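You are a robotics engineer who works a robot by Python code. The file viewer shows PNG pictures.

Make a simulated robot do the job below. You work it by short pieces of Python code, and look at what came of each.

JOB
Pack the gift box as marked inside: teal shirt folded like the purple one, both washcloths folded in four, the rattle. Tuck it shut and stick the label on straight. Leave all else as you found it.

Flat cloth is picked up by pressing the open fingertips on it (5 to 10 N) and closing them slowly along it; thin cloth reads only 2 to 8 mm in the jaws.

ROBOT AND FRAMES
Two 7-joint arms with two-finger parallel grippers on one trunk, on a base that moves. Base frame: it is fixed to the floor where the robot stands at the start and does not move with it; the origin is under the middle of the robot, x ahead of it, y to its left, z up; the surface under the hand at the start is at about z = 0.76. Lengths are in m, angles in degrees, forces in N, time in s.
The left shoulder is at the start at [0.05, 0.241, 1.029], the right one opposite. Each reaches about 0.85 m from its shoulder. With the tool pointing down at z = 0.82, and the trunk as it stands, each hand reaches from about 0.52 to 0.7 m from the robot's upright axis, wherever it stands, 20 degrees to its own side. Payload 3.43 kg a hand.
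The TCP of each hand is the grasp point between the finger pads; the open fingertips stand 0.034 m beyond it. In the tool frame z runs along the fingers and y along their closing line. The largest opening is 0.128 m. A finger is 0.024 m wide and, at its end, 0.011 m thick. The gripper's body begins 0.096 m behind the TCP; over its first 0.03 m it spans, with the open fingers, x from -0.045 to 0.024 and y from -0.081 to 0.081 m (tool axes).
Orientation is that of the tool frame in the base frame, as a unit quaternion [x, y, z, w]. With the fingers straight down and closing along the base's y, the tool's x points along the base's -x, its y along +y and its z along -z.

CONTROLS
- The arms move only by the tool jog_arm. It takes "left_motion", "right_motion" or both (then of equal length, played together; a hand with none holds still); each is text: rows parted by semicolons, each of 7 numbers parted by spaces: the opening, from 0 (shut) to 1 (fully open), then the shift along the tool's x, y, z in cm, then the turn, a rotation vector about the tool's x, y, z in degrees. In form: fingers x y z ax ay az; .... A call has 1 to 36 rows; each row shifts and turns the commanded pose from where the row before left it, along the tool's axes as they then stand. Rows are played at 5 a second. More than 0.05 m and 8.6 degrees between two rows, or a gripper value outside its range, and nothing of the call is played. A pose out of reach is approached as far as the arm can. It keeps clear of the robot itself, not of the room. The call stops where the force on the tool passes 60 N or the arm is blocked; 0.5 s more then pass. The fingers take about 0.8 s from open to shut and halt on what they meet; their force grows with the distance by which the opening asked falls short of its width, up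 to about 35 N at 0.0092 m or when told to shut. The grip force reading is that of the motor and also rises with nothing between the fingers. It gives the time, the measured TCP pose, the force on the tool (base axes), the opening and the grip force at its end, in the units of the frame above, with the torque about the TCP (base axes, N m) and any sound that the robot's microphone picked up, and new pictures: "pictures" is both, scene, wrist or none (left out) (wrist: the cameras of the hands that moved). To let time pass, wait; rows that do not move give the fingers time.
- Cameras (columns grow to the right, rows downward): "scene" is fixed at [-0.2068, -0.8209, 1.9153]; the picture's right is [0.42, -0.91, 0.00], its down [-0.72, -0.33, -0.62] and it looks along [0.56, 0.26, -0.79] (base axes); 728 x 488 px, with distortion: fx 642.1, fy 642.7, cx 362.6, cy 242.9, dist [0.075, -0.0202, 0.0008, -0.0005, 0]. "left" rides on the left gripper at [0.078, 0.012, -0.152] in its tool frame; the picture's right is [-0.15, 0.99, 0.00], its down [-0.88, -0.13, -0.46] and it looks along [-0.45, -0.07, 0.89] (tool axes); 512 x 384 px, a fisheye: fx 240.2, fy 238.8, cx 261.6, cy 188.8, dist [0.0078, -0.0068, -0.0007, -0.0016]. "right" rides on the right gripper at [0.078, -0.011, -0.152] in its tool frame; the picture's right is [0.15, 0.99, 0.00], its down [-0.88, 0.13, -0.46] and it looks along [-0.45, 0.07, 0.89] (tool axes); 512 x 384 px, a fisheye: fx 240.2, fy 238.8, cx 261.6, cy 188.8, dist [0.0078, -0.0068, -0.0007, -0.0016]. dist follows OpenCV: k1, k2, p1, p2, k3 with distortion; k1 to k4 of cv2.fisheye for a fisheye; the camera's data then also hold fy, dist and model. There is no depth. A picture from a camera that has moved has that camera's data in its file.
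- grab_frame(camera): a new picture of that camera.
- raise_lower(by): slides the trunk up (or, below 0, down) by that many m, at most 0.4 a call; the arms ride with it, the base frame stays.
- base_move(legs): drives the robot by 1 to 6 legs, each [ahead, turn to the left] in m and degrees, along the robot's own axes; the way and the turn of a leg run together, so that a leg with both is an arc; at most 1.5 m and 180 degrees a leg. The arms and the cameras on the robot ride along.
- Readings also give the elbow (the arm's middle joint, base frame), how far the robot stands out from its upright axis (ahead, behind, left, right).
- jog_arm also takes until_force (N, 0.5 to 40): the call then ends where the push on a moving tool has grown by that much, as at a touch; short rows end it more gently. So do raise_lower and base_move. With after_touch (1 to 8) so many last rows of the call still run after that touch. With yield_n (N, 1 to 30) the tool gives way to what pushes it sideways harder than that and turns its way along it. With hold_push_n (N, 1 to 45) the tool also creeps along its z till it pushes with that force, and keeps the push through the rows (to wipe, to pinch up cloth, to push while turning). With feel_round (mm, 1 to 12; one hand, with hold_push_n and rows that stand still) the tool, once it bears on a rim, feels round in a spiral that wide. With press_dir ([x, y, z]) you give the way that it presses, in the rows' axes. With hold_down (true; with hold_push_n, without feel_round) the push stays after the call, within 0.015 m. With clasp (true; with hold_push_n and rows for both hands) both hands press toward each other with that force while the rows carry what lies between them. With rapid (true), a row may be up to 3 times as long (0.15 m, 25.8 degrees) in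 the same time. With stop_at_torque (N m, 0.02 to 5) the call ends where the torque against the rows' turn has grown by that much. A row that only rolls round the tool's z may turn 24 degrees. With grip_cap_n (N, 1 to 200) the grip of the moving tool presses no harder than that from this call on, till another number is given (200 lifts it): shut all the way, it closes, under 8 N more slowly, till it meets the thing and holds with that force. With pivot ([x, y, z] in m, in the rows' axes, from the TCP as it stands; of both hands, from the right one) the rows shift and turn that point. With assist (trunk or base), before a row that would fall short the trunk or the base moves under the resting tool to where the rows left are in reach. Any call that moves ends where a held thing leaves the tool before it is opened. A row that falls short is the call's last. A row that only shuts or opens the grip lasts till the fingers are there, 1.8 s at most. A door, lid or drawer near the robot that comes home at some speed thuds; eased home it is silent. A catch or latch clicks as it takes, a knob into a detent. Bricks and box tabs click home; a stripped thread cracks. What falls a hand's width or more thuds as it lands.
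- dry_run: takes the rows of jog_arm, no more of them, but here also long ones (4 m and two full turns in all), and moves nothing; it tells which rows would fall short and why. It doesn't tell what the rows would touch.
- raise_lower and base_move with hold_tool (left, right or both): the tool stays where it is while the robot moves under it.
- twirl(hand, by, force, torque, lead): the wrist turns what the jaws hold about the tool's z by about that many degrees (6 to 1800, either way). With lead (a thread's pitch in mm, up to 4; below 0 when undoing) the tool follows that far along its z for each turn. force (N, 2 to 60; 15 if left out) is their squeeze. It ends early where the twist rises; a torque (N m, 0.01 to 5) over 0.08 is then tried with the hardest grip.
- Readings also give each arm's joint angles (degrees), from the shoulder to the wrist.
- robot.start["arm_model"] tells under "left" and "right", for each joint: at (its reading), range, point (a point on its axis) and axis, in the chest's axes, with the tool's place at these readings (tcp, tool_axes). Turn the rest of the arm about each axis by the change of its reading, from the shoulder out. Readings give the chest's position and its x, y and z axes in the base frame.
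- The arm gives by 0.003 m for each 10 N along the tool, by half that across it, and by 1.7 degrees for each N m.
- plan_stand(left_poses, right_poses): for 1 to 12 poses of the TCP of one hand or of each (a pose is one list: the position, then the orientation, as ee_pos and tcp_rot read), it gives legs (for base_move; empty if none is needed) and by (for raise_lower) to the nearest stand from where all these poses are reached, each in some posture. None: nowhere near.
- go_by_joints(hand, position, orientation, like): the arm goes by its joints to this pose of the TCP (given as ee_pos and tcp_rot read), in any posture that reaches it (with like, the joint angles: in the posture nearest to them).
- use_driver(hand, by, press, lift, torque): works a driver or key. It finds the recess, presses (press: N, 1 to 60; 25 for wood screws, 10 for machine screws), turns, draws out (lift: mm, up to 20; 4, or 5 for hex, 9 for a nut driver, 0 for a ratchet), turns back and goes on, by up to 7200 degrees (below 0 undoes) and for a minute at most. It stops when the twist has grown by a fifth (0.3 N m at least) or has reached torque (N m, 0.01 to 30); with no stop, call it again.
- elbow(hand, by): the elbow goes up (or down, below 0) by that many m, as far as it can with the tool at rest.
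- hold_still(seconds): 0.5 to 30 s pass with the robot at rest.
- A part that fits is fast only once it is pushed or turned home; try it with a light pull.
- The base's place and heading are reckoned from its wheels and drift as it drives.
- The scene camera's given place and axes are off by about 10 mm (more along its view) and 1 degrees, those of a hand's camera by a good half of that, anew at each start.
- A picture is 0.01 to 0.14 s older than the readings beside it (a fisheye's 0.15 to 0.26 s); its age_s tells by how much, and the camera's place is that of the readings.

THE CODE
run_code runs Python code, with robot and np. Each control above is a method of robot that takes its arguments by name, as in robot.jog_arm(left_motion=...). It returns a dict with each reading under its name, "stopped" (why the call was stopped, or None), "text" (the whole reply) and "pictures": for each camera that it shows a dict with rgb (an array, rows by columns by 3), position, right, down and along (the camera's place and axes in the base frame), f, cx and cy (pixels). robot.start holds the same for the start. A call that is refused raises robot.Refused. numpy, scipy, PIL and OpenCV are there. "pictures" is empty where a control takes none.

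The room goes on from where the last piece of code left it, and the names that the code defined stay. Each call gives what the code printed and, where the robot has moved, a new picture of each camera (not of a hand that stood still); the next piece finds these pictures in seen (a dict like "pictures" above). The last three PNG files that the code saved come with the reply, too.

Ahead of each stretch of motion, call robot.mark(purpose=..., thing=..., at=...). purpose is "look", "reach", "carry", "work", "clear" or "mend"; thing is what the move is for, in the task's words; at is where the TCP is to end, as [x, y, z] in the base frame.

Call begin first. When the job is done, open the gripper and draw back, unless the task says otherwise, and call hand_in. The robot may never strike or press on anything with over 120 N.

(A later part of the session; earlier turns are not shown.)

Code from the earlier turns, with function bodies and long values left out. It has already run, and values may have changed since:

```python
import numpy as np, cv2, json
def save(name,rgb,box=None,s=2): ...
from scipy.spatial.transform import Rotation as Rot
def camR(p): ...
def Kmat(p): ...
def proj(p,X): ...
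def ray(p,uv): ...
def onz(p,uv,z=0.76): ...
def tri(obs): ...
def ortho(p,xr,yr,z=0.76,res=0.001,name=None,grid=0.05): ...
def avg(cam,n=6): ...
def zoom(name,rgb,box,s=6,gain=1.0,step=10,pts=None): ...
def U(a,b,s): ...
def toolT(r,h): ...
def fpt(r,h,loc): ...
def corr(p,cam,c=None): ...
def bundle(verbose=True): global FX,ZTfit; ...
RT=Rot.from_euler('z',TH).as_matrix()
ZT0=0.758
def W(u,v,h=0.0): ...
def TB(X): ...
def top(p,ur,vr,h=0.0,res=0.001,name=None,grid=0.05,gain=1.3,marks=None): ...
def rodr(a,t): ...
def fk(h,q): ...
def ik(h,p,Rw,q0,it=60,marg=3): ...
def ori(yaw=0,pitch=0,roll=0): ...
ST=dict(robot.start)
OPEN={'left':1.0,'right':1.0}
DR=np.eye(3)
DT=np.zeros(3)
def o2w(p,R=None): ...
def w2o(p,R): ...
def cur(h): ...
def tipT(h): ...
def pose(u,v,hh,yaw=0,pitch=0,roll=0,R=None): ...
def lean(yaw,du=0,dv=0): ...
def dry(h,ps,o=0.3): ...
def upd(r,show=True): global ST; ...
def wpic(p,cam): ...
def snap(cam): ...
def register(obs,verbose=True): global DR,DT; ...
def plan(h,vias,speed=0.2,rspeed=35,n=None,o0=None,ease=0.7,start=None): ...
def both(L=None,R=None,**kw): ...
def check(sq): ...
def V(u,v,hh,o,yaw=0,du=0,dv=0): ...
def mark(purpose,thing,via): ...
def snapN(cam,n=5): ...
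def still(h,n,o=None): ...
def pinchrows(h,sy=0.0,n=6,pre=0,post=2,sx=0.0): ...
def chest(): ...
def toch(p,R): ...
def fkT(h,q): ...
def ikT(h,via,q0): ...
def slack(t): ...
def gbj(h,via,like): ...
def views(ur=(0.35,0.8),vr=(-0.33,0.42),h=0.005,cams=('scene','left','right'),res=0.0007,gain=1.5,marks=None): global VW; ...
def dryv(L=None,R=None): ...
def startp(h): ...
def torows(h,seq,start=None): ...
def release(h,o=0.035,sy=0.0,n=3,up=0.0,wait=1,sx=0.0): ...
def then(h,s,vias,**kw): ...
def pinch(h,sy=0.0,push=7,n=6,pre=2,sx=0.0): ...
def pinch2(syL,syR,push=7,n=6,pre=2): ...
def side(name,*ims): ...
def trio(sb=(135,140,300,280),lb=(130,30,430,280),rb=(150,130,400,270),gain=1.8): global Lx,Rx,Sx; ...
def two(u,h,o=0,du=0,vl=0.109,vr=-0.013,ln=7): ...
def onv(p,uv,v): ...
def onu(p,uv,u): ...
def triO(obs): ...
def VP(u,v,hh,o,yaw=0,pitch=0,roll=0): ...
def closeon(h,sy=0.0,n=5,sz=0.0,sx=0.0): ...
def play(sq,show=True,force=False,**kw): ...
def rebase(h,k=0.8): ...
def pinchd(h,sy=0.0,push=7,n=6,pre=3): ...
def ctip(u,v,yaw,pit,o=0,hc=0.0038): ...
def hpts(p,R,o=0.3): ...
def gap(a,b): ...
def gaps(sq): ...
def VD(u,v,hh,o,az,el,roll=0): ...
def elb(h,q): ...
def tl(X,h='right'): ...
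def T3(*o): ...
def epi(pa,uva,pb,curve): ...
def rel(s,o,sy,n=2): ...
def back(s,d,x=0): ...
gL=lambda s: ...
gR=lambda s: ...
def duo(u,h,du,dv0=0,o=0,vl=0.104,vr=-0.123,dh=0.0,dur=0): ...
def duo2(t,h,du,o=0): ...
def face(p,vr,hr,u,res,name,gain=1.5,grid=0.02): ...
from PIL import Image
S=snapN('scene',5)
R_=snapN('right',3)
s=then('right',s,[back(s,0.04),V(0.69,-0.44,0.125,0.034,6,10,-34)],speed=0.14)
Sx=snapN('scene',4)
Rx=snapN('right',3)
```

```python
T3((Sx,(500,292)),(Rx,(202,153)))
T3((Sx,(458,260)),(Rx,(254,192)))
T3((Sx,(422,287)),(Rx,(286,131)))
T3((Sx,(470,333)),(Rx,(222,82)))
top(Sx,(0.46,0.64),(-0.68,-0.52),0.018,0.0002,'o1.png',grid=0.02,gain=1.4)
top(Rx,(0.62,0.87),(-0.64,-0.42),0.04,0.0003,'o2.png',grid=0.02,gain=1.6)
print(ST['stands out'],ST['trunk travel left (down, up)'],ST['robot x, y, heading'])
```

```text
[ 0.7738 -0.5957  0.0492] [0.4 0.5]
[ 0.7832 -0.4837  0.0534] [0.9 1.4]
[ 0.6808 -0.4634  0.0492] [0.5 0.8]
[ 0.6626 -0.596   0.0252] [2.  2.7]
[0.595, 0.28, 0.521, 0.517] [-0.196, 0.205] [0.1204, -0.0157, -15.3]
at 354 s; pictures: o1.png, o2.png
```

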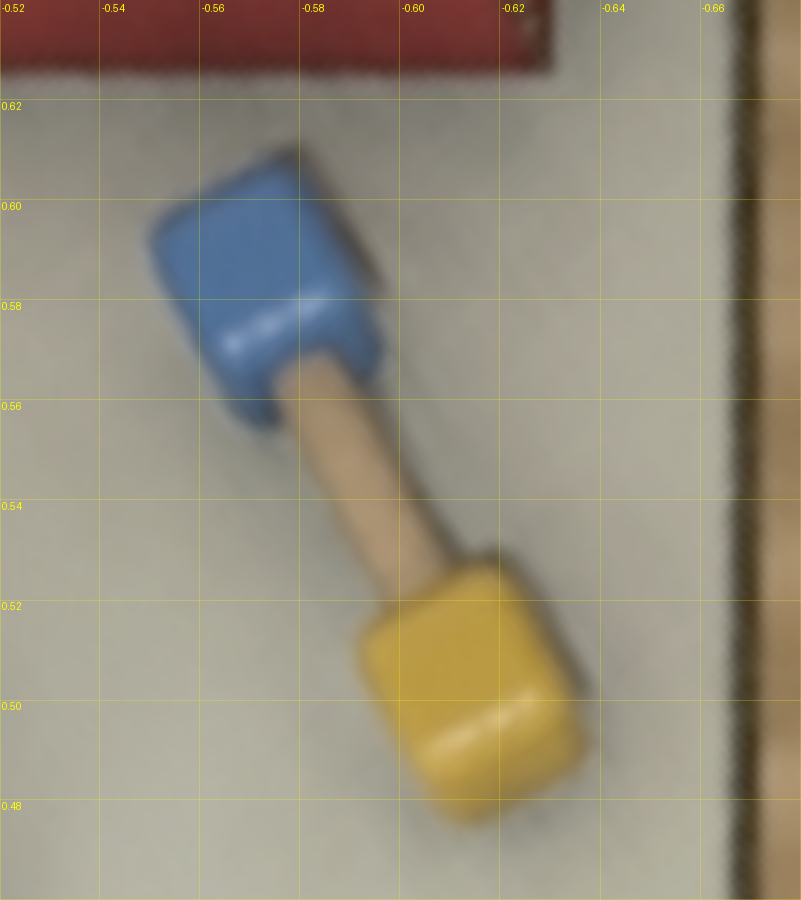

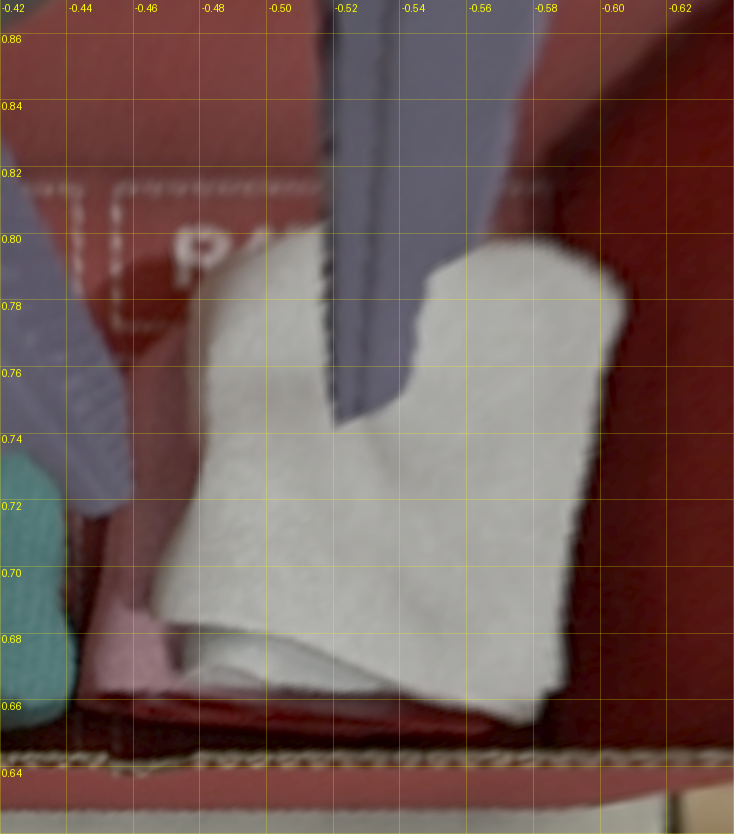

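```python
def VR(C,t,o,yaw,tilt,pitch=0):
    R=ori(yaw,pitch,-tilt); X=W(*C)+t*R[:,2]
    return (X-0.034*R[:,2],R,o/0.128)
CR=(0.542,-0.594,0.018)
pre=VR(CR,-0.04,0.036,27.7,21)
s=plan('right',[V(0.60,-0.52,0.125,0.035,18,10,-27),pre],speed=0.2)
print(len(s),dryv(R=[pre,VR(CR,0.008,0.036,27.7,21)]))
mark('reach','rattle',VR(CR,0.008,0.036,27.7,21))
r=play({'right':s})
Sx=snapN('scene',3); Rx=snapN('right',3)
top(Rx,(0.46,0.64),(-0.68,-0.52),0.018,0.0002,'o1.png',grid=0.02,gain=1.4,marks=[CR[:2]])
top(Sx,(0.46,0.64),(-0.68,-0.52),0.018,0.0002,'o2.png',grid=0.02,gain=1.4,marks=[CR[:2]])
```

```text
8 every row is in reach
t 356.7 stopped None {}
   right tip [ 0.5351 -0.5814  0.0546] open 0.0356 F [ 0.3  0.9 -0.2] err mm [-0.3  0.  -0.8] deg 0.24 rows 8 q [126.0, 88.0, -120.0, 100.0, 72.0, -90.0, -17.0]
at 357 s; pictures: scene, right, o1.png, o2.png
```

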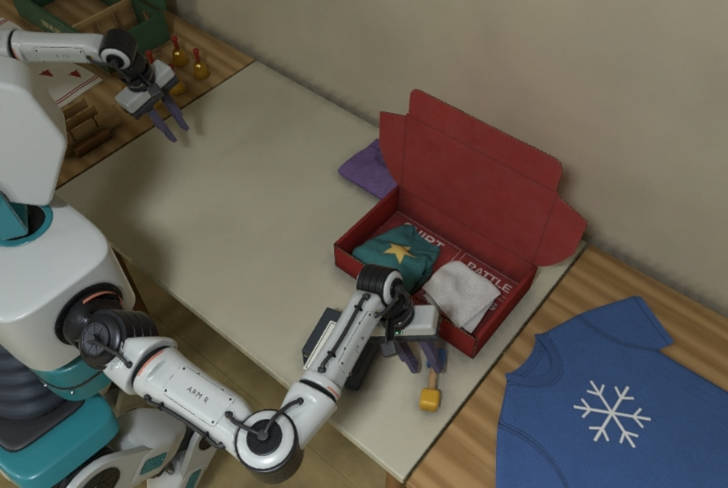

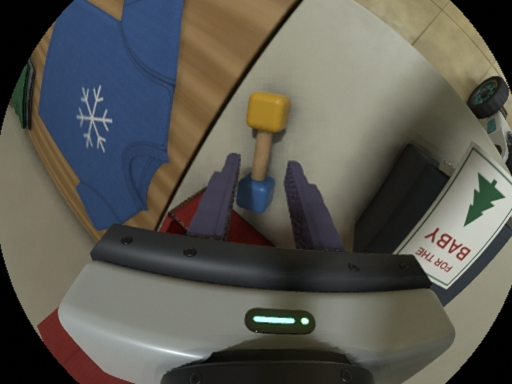

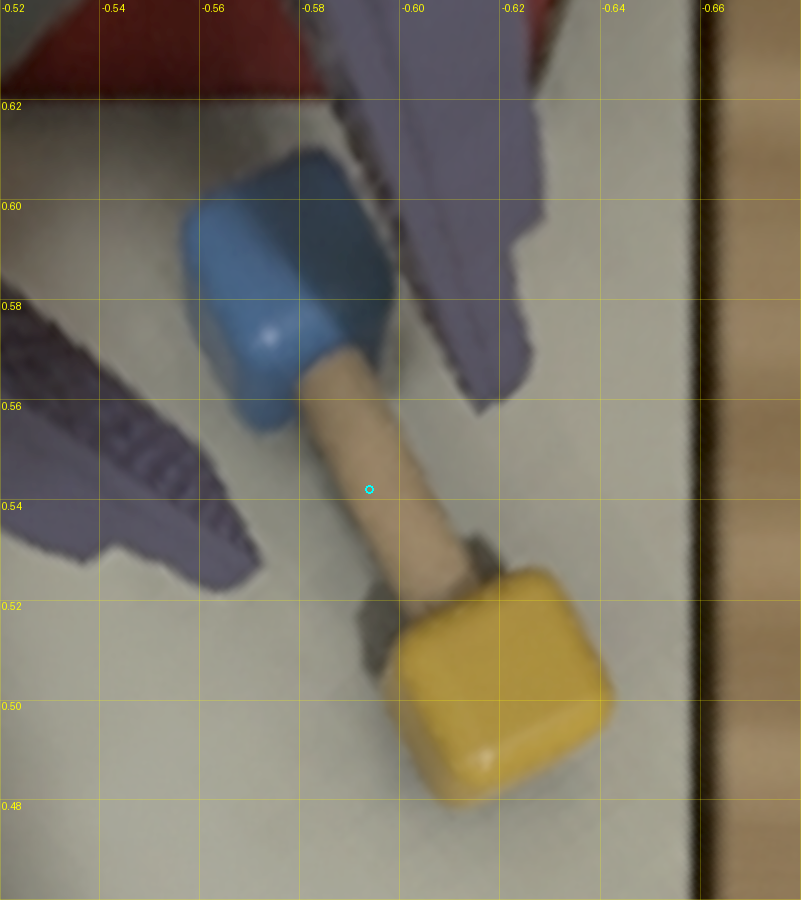

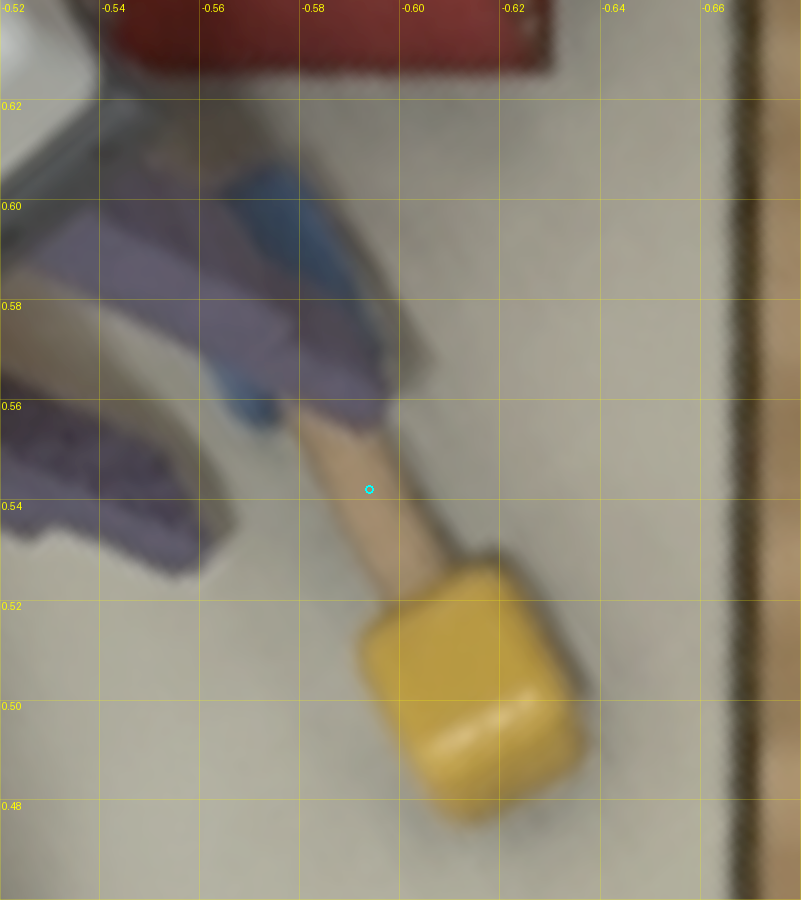

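```python
LabR1=Rx
CR=(0.5415,-0.5953,0.019)
s=plan('right',[VR(CR,0.005,0.032,27.7,21)],speed=0.1)
s=then('right',s,[VR(CR,0.0085,0.0,27.7,21)],n=3,ease=0)
s+= [s[-1]]*3
mark('reach','rattle',VR(CR,0.0085,0,27.7,21))
r=play({'right':s}); print(ST['right_grasp_force'])
if 0.009<ST['right_opening']<0.02:
    trv=VR((0.55,-0.32,0.17),0.0085,0,75,25)
    s=plan('right',[VR((0.5415,-0.592,0.06),0.0085,0,27.7,21),VR((0.54,-0.53,0.135),0.0085,0,38,22),trv],speed=0.22)
    mark('carry','rattle',trv)
    r=play({'right':s})
print(ST['stands out'],ST['right_elbow'],ST['left_elbow'])
```

```text
t 358.8 stopped None {'left_mean force': [-0.02, 0.08, 0.11], 'right_mean force': [-0.53, 2.61, 5.71]}
   right tip [ 0.5431 -0.5977  0.0125] open 0.0147 F [-0.8  1.9  5.3] err mm [0.1 0.3 1.4] deg 0.14 rows 10 q [120.0, 87.0, -122.0, 96.0, 71.0, -81.0, -18.0]
32.7
t 361.4 stopped None {}
   right tip [ 0.554  -0.3234  0.1631] open 0.0147 F [-0.1  0.4 -0.5] err mm [ 0.6 -2.4  0.8] deg 0.18 rows 10 q [132.0, 72.0, -107.0, 125.0, 91.0, -92.0, -25.0]
[0.543, 0.28, 0.52, 0.596] [0.1062, -0.5645, 1.0981] [0.4865, 0.3507, 1.1224]
at 361 s; pictures: scene, right
```

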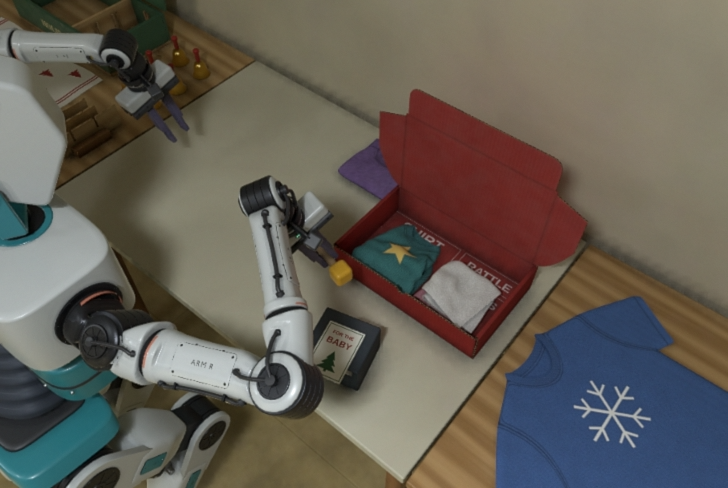

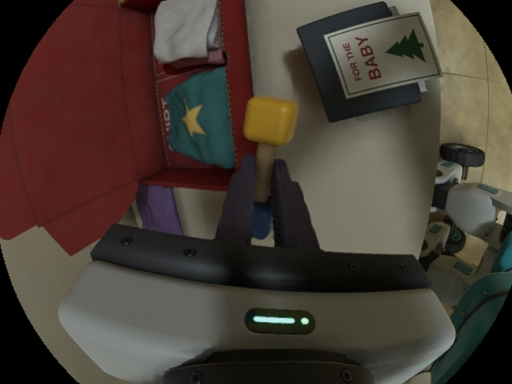

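```python
LabR2=snapN('right',4); LabS=snapN('scene',4)
zoom('z1.png',LabR2['rgb'],(280,0,512,260),5,1.7)
zoom('z2.png',LabR1['rgb'],(350,60,512,310),5,1.7)
zoom('z3.png',LabS['rgb'],(290,290,450,488),6,1.7)
T3((LabR2,(462,155)),(LabR1,(487,96)))
```

```text
[ 0.0202 -0.1622 -0.7135] [0.5 0.5]
at 361 s; pictures: z1.png, z2.png, z3.png
```

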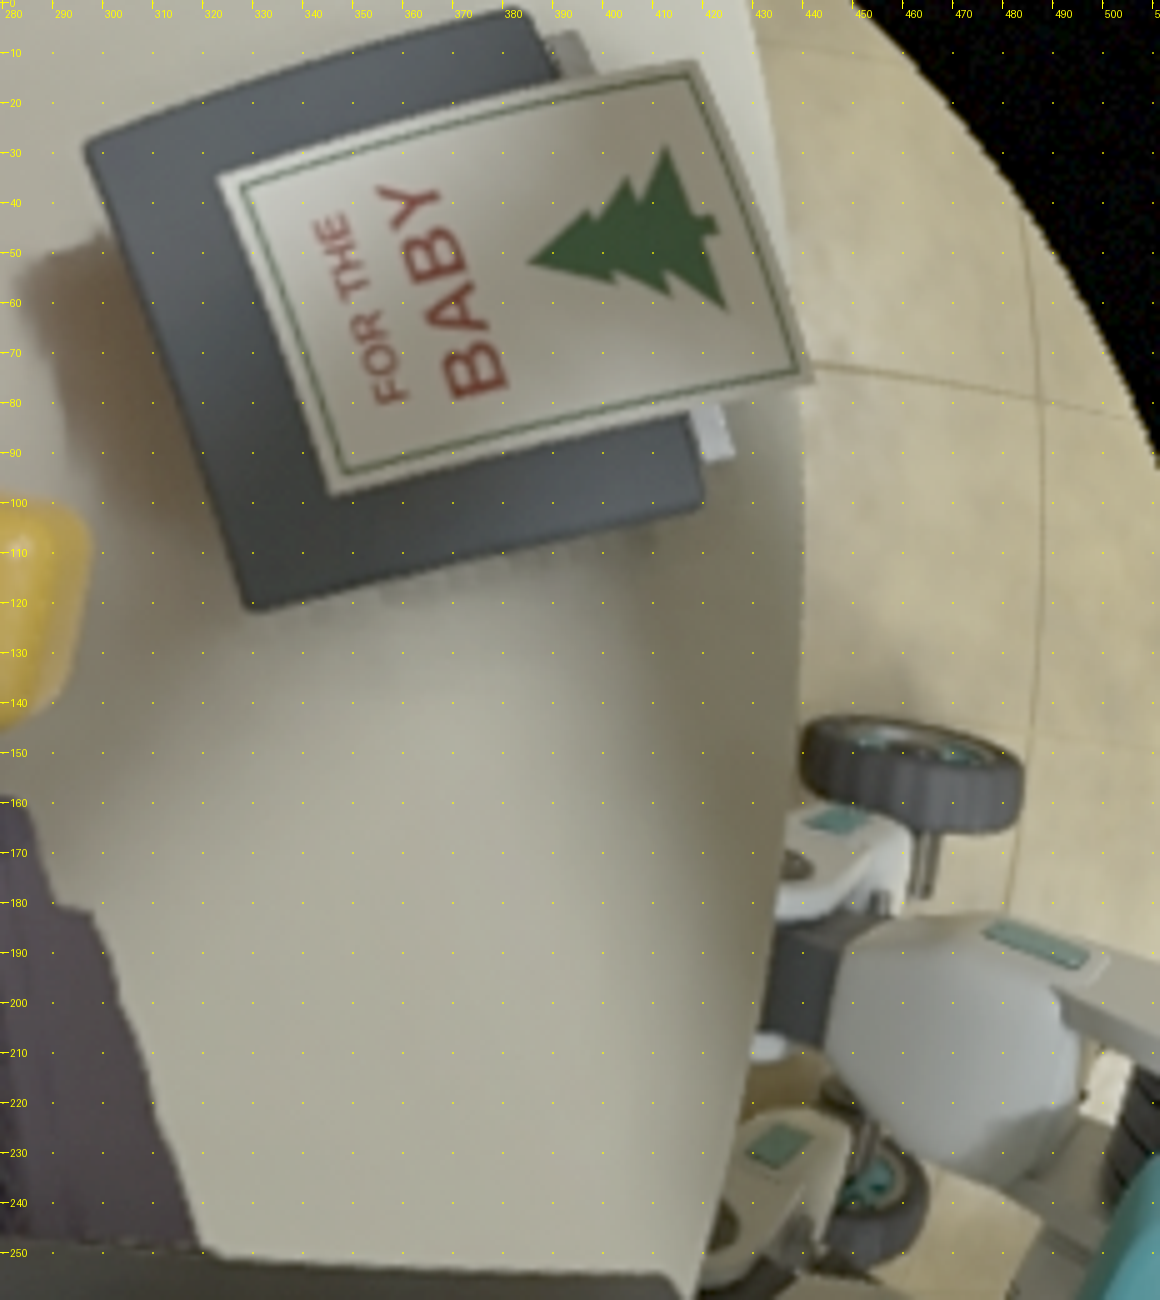

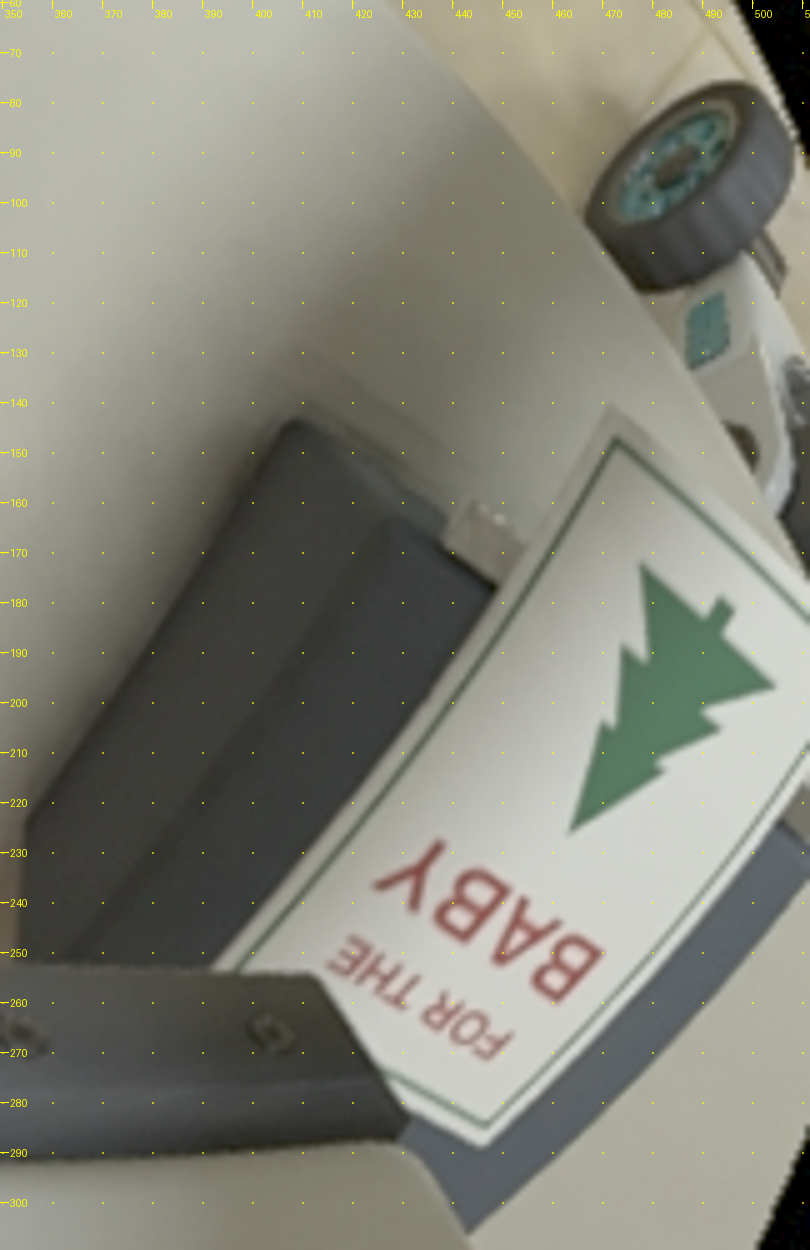

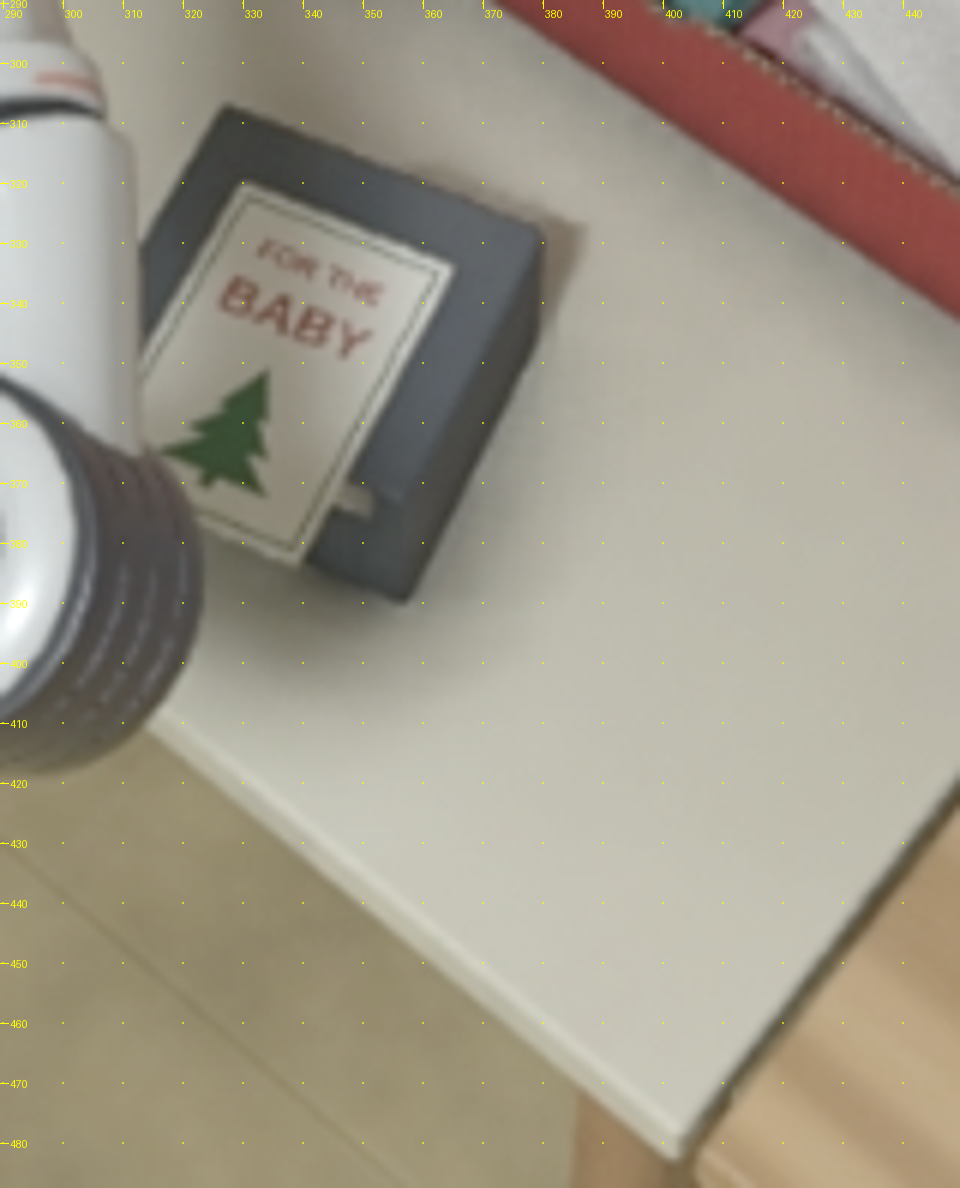

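```python
LFR=T3((LabR2,(322.6,34.8)),(LabS,(365.2,333.7)))
LFL=T3((LabR2,(345.5,98.8)),(LabS,(329.6,319.3)),(LabR1,(446,289)))
LNR=T3((LabR2,(418.8,11.3)),(LabS,(339.2,383.7)),(LabR1,(471.5,140.5)))
T3((LabR2,(394.5,5.5)),(LabS,(351,375.5)),(LabR1,(444,159.5)))
T3((LabR2,(384.6,52)),(LabS,(334.2,351)),(LabR1,(463.3,226)))
T3((LabR2,(412.5,28.3)),(LabS,(333.8,372.3)),(LabR1,(477.5,171.8)))
print(TB(onz(LabR2,(442.5,76.3),ZT0+LNR[2])), np.linalg.norm(LFR-LFL),np.linalg.norm(LFR-LNR),np.degrees(np.arctan2(*(LFR-LNR)[1::-1])))
top(LabR2,(0.36,0.58),(-0.53,-0.31),LFR[2],0.00025,'o1.png',grid=0.02,gain=1.6)
print(TB(DR@np.array(ST['chest position'])+DT), np.degrees(np.arctan2(*((DR@np.array(ST['chest axes'])[0])@RT)[1::-1])))
```

```text
[ 0.509  -0.453   0.0762] [1.6 0.9]
[ 0.4901 -0.3781  0.0716] [2.3 1.1 1.7]
[ 0.3978 -0.4824  0.0713] [1.2 1.1 2.8]
[ 0.4244 -0.4881  0.0708] [1.6 0.9 2.8]
[ 0.443  -0.431   0.0716] [2.1 1.  2. ]
[ 0.4085 -0.4603  0.0719] [1.7 1.3 3. ]
[[ 0.38026149 -0.40918755  0.07125043]] 0.07741974132434007 0.11518055048133517 14.811742025024827
[[0.11960943 0.01627369 0.2666    ]] -0.26609731155698624
at 361 s; pictures: o1.png
```

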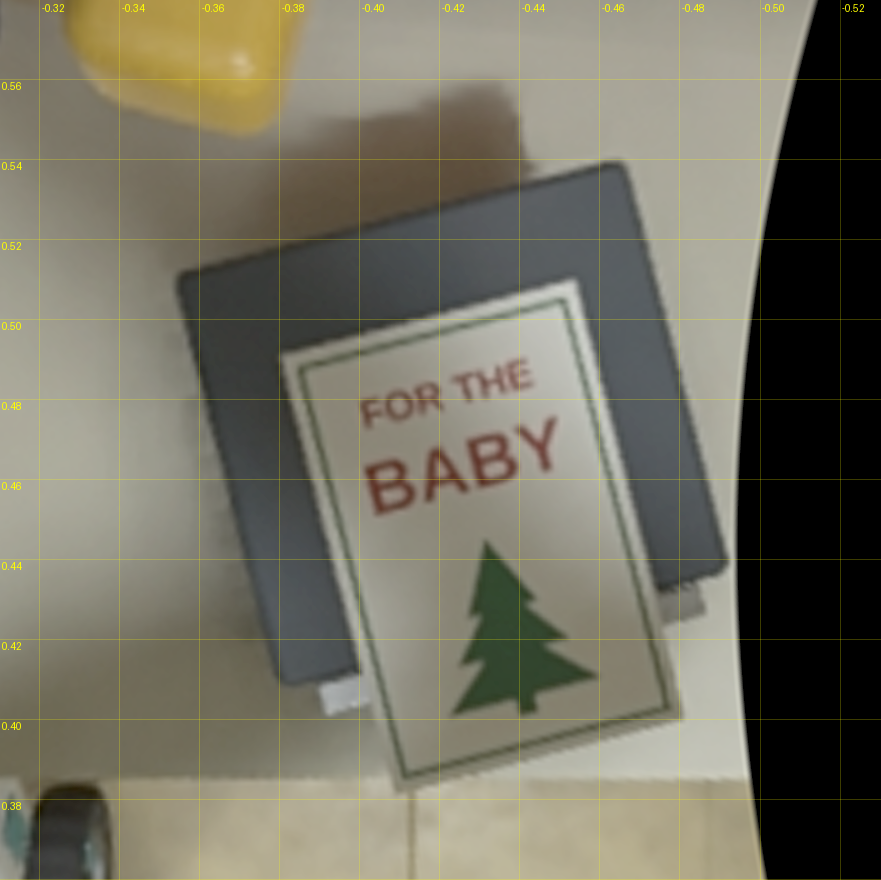

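```python
def chS(b):
    c=W(b[0],b[1],0.2666+b[3]); C=RT@Rot.from_euler('z',b[2],degrees=True).as_matrix(); return c,C
def simq(h,vias,b,q0=None,start=None,pr=True):
    c,C=chS(b); q=np.array(ST[h+'_joint angles'] if q0 is None else q0,float)
    P,R,_,_=fk(h,q); st=(c+C@P,C@R); out=[]
    for v in vias:
        em=0
        for p,R,o in plan(h,[v],start=st,o0=0,ease=0):
            q,e=ik(h,C.T@(p-c),C.T@R,q,40); em=max(em,e)
        st=v[:2]; P,R,pts,axs=fk(h,q)
        if pr: print(h,TB(v[0]+0.034*v[1][:,2]).ravel().round(3),q.round().astype(int),'e',round(em,4),'elbow',TB(c+C@pts[3]).ravel().round(2),'wrist',TB(c+C@pts[5]).ravel().round(2))
    return q
for b in[(0.135,-0.33,0,0)]:
    print(b)
    rv=[VR((0.79,-0.538,0.11),0.0075,0,90,28),VR((0.834,-0.538,0.0225),0.0075,0,90,28),V(0.78,-0.52,0.13,0,90,28),V(0.81,-0.48,0.40,0,90,45),V(0.857,-0.48,0.335,0,90,45),V(0.825,-0.48,0.30,0,90,90),V(0.825,-0.48,0.28,0,90,120),V(0.76,-0.48,0.25,0,90,115)]
    q=simq('right',rv,b)
    for roll in(0,180):
        print('roll',roll)
        simq('right',[VD(0.80,-0.68,0.24,0,30,25,roll),VD(0.86,-0.655,0.21,0,40,35,roll),VD(0.815,-0.615,0.21,0,-20,35,roll),VD(0.726,-0.615,0.132,0,0,0,roll)],b,q)
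        simq('left',[VD(0.80,-0.2,0.24,0,-30,35,roll),VD(0.86,-0.235,0.21,0,-40,35,roll),VD(0.815,-0.274,0.21,0,20,35,roll),VD(0.726,-0.274,0.132,0,0,0,roll)],b)
```

```text
(0.135, -0.33, 0, 0)
right [ 0.794 -0.538  0.103] [ 111   34 -108   81   87  -67  -41] e 0.0001 elbow [ 0.44 -0.73  0.35] wrist [ 0.67 -0.54  0.34]
right [ 0.838 -0.538  0.016] [ 100   28 -111   68   84  -57  -45] e 0.0001 elbow [ 0.46 -0.7   0.31] wrist [ 0.71 -0.54  0.25]
right [ 0.78 -0.52  0.13] [ 114   33 -107   83   88  -70  -39] e 0.0 elbow [ 0.43 -0.73  0.37] wrist [ 0.65 -0.52  0.37]
right [ 0.81 -0.48  0.4 ] [131  19 -98  60  92 -80 -50] e 0.0001 elbow [ 0.41 -0.66  0.46] wrist [ 0.62 -0.48  0.59]
right [ 0.857 -0.48   0.335] [ 124   18 -101   57   88  -72  -50] e 0.0 elbow [ 0.44 -0.65  0.43] wrist [ 0.67 -0.48  0.53]
right [ 0.825 -0.48   0.3  ] [ 116   36 -116  110   11  -68   17] e 0.0002 elbow [ 0.42 -0.74  0.37] wrist [ 0.55 -0.48  0.3 ]
right [ 0.825 -0.48   0.28 ] [  98   29 -123   97  -34  -86   38] e 0.0 elbow [ 0.46 -0.71  0.29] wrist [ 0.59 -0.48  0.14]
right [ 0.76 -0.48  0.25] [  98   34 -125  114  -33  -95   32] e 0.0 elbow [ 0.45 -0.73  0.29] wrist [ 0.52 -0.48  0.14]
roll 0
right [ 0.8  -0.68  0.24] [ 132   64 -144   87 -161  -17   85] e 0.0612 elbow [ 0.31 -0.84  0.35] wrist [ 0.6  -0.8   0.29]
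right [ 0.86  -0.655  0.21 ] [ 100   28 -144    5 -161  -78  107] e 0.0618 elbow [ 0.46 -0.7   0.3 ] wrist [ 0.73 -0.84  0.34]
right [ 0.815 -0.615  0.21 ] [  96   21 -144    5 -161  -53  138] e 0.2564 elbow [ 0.48 -0.67  0.28] wrist [ 0.76 -0.78  0.3 ]
right [ 0.726 -0.615  0.132] [  50   14  -89    5 -104  -79   16] e 0.2805 elbow [ 0.42 -0.63  0.07] wrist [ 0.64 -0.7  -0.12]
left [ 0.8  -0.2   0.24] [113  46 -98  95 -95  46  26] e 0.0001 elbow [0.4  0.12 0.35] wrist [ 0.61 -0.09  0.39]
left [ 0.86  -0.235  0.21 ] [103  35 -93  73 -79  42  -3] e 0.0 elbow [0.44 0.07 0.32] wrist [ 0.69 -0.09  0.36]
left [ 0.815 -0.274  0.21 ] [ 116    4 -109   76 -116   81   94] e 0.0001 elbow [ 0.47 -0.09  0.4 ] wrist [ 0.61 -0.35  0.36]
left [ 0.726 -0.274  0.132] [ 117   -4 -144  116 -161   96  150] e 0.0025 elbow [ 0.47 -0.12  0.39] wrist [ 0.46 -0.28  0.13]
roll 180
right [ 0.8  -0.68  0.24] [ 122   70 -116   86  127  -34  -29] e 0.0002 elbow [ 0.29 -0.86  0.32] wrist [ 0.59 -0.8   0.35]
right [ 0.86  -0.655  0.21 ] [ 110   49 -109   54  141  -53  -49] e 0.0002 elbow [ 0.39 -0.79  0.34] wrist [ 0.69 -0.8   0.36]
right [ 0.815 -0.615  0.21 ] [ 139   29 -142   97   70  -53   93] e 0.0002 elbow [ 0.38 -0.71  0.47] wrist [ 0.61 -0.54  0.36]
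right [ 0.726 -0.615  0.132] [ 110   60 -144  128  -29  -72  127] e 0.0002 elbow [ 0.35 -0.83  0.31] wrist [ 0.46 -0.61  0.13]
left [ 0.8  -0.2   0.24] [ 114   46 -100   95  -95   45 -154] e 0.0001 elbow [0.4  0.12 0.36] wrist [ 0.61 -0.09  0.39]
left [ 0.86  -0.235  0.21 ] [ 104   37  -94   79  -90   40 -169] e 0.0216 elbow [0.44 0.08 0.33] wrist [ 0.67 -0.11  0.36]
left [ 0.815 -0.274  0.21 ] [ 113    5 -105   76 -120   84  -87] e 0.0001 elbow [ 0.47 -0.08  0.39] wrist [ 0.61 -0.35  0.36]
left [ 0.726 -0.274  0.132] [ 117   -4 -144  116 -161   96  -30] e 0.0025 elbow [ 0.47 -0.12  0.39] wrist [ 0.46 -0.28  0.13]
at 361 s; pictures: none, as the robot has not moved
```

```python
L_=snapN('left',2)
for nm,p in(('z1.png',LabR1),('z2.png',LabR2),('z3.png',L_)):
    pts=[proj(p,W(0.0125,-0.847,h))[0] for h in(-0.758,-0.4,0)]+[proj(p,W(u,v,-0.758))[0] for u,v in[(-0.45,0),(-0.45,-0.4),(-0.25,-0.75),(0.2,-0.9)]]
    print(np.round(pts))
    zoom(nm,p['rgb'],(0,0,512,384),2,1.5,step=0,pts=pts)
```

```text
[[ 3.58000e+02 -2.10000e+01]
 [ 3.56000e+02 -6.80000e+01]
 [ 2.40462e+05 -1.46000e+02]
 [ 5.41000e+02  6.40000e+01]
 [ 4.90000e+02 -6.00000e+00]
 [ 4.09000e+02 -4.10000e+01]
 [ 3.22000e+02  2.00000e+00]]
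[[ 4.52000e+02  5.00000e+00]
 [ 4.78000e+02 -2.40000e+01]
 [ 2.40462e+05 -5.70000e+01]
 [ 5.25000e+02  1.93000e+02]
 [ 5.35000e+02  1.15000e+02]
 [ 5.02000e+02  3.50000e+01]
 [ 4.12000e+02 -1.00000e+01]]
[[ 3.91000e+02 -9.60000e+01]
 [ 2.40462e+05 -1.22000e+02]
 [ 2.40462e+05 -9.90000e+01]
 [ 5.11000e+02  5.80000e+01]
 [ 4.94000e+02 -1.40000e+01]
 [ 4.42000e+02 -7.40000e+01]
 [ 3.52000e+02 -1.05000e+02]]
at 361 s; pictures: z1.png, z2.png, z3.png
```

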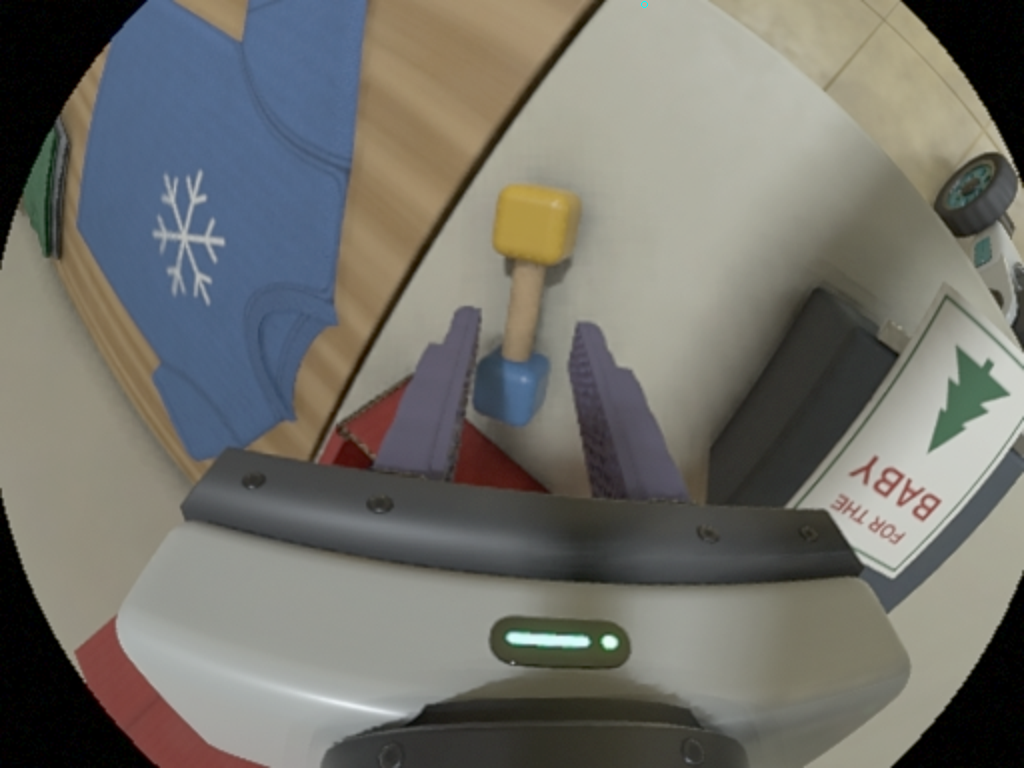

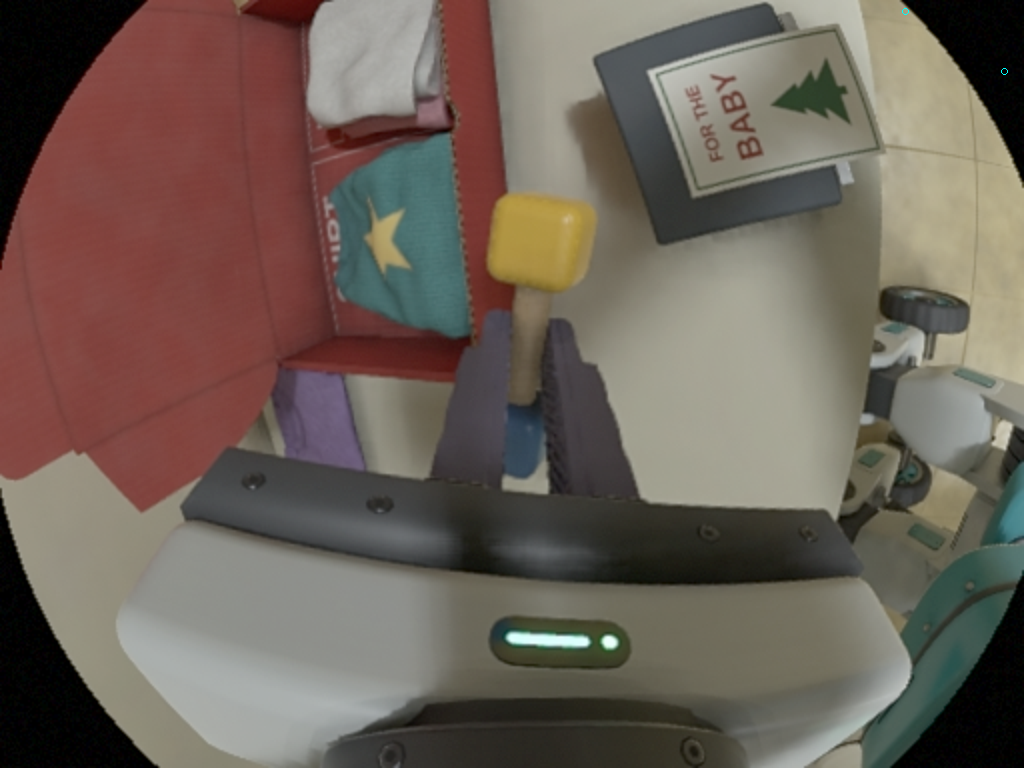

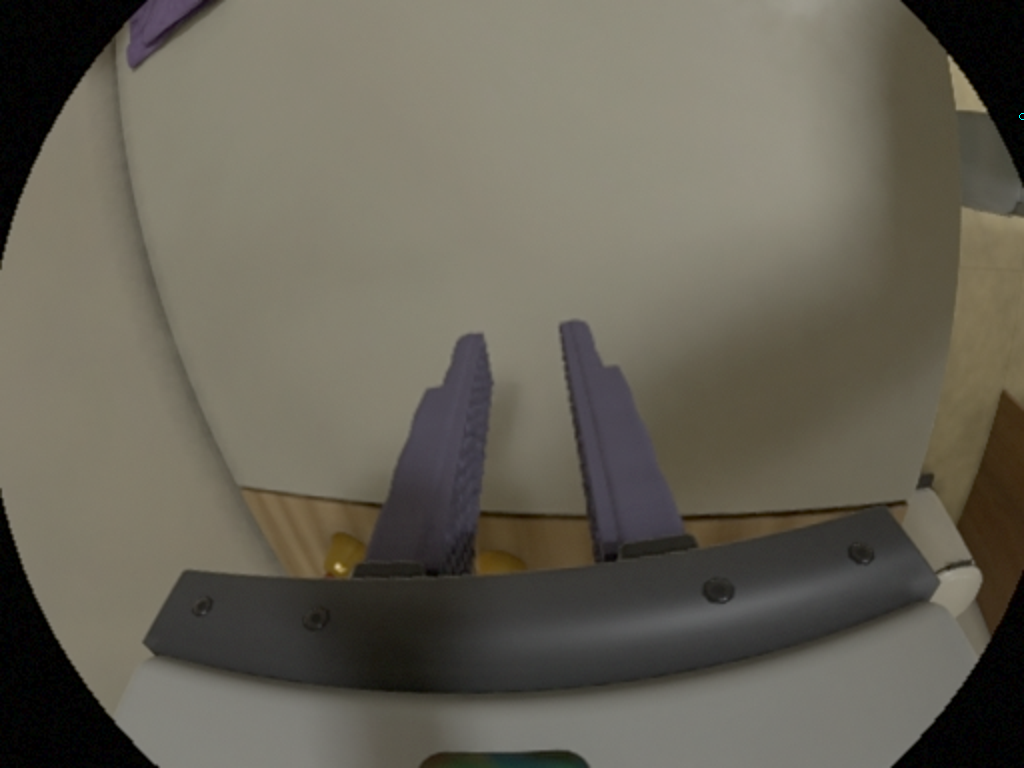

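```python
zoom('z1.png',L_['rgb'],(420,0,512,384),4,1.8)
for uv in[(501,196),(480,262),(490,300),(511,210),(479,57),(481,104),(509,107)]:
    print(uv,[TB(onz(L_,uv,z)).ravel().round(2)[:2].tolist() for z in(0,0.3,0.6,0.75)])
S0=robot.start['pictures']
print(S0.keys())
Image.fromarray(np.hstack([S0['left']['rgb'],S0['right']['rgb']])).resize((1536,576)).save('z2.png')
zoom('z3.png',LabS['rgb'],(0,150,260,488),4,1.7)
```

```text
(501, 196) [[-0.45, 0.76], [-0.16, 0.58], [0.14, 0.41], [0.28, 0.32]]
(480, 262) [[-0.46, 1.25], [-0.17, 0.94], [0.13, 0.62], [0.28, 0.46]]
(490, 300) [[-0.83, 1.75], [-0.43, 1.29], [-0.03, 0.83], [0.18, 0.6]]
(511, 210) [[-0.59, 0.86], [-0.26, 0.66], [0.08, 0.45], [0.24, 0.35]]
(479, 57) [[-0.21, 0.03], [0.02, 0.07], [0.24, 0.1], [0.35, 0.12]]
(481, 104) [[-0.2, 0.26], [0.02, 0.23], [0.24, 0.2], [0.35, 0.18]]
(509, 107) [[-0.42, 0.26], [-0.13, 0.23], [0.15, 0.2], [0.29, 0.18]]
dict_keys(['scene', 'right', 'left'])
at 361 s; pictures: z1.png, z2.png, z3.png
```

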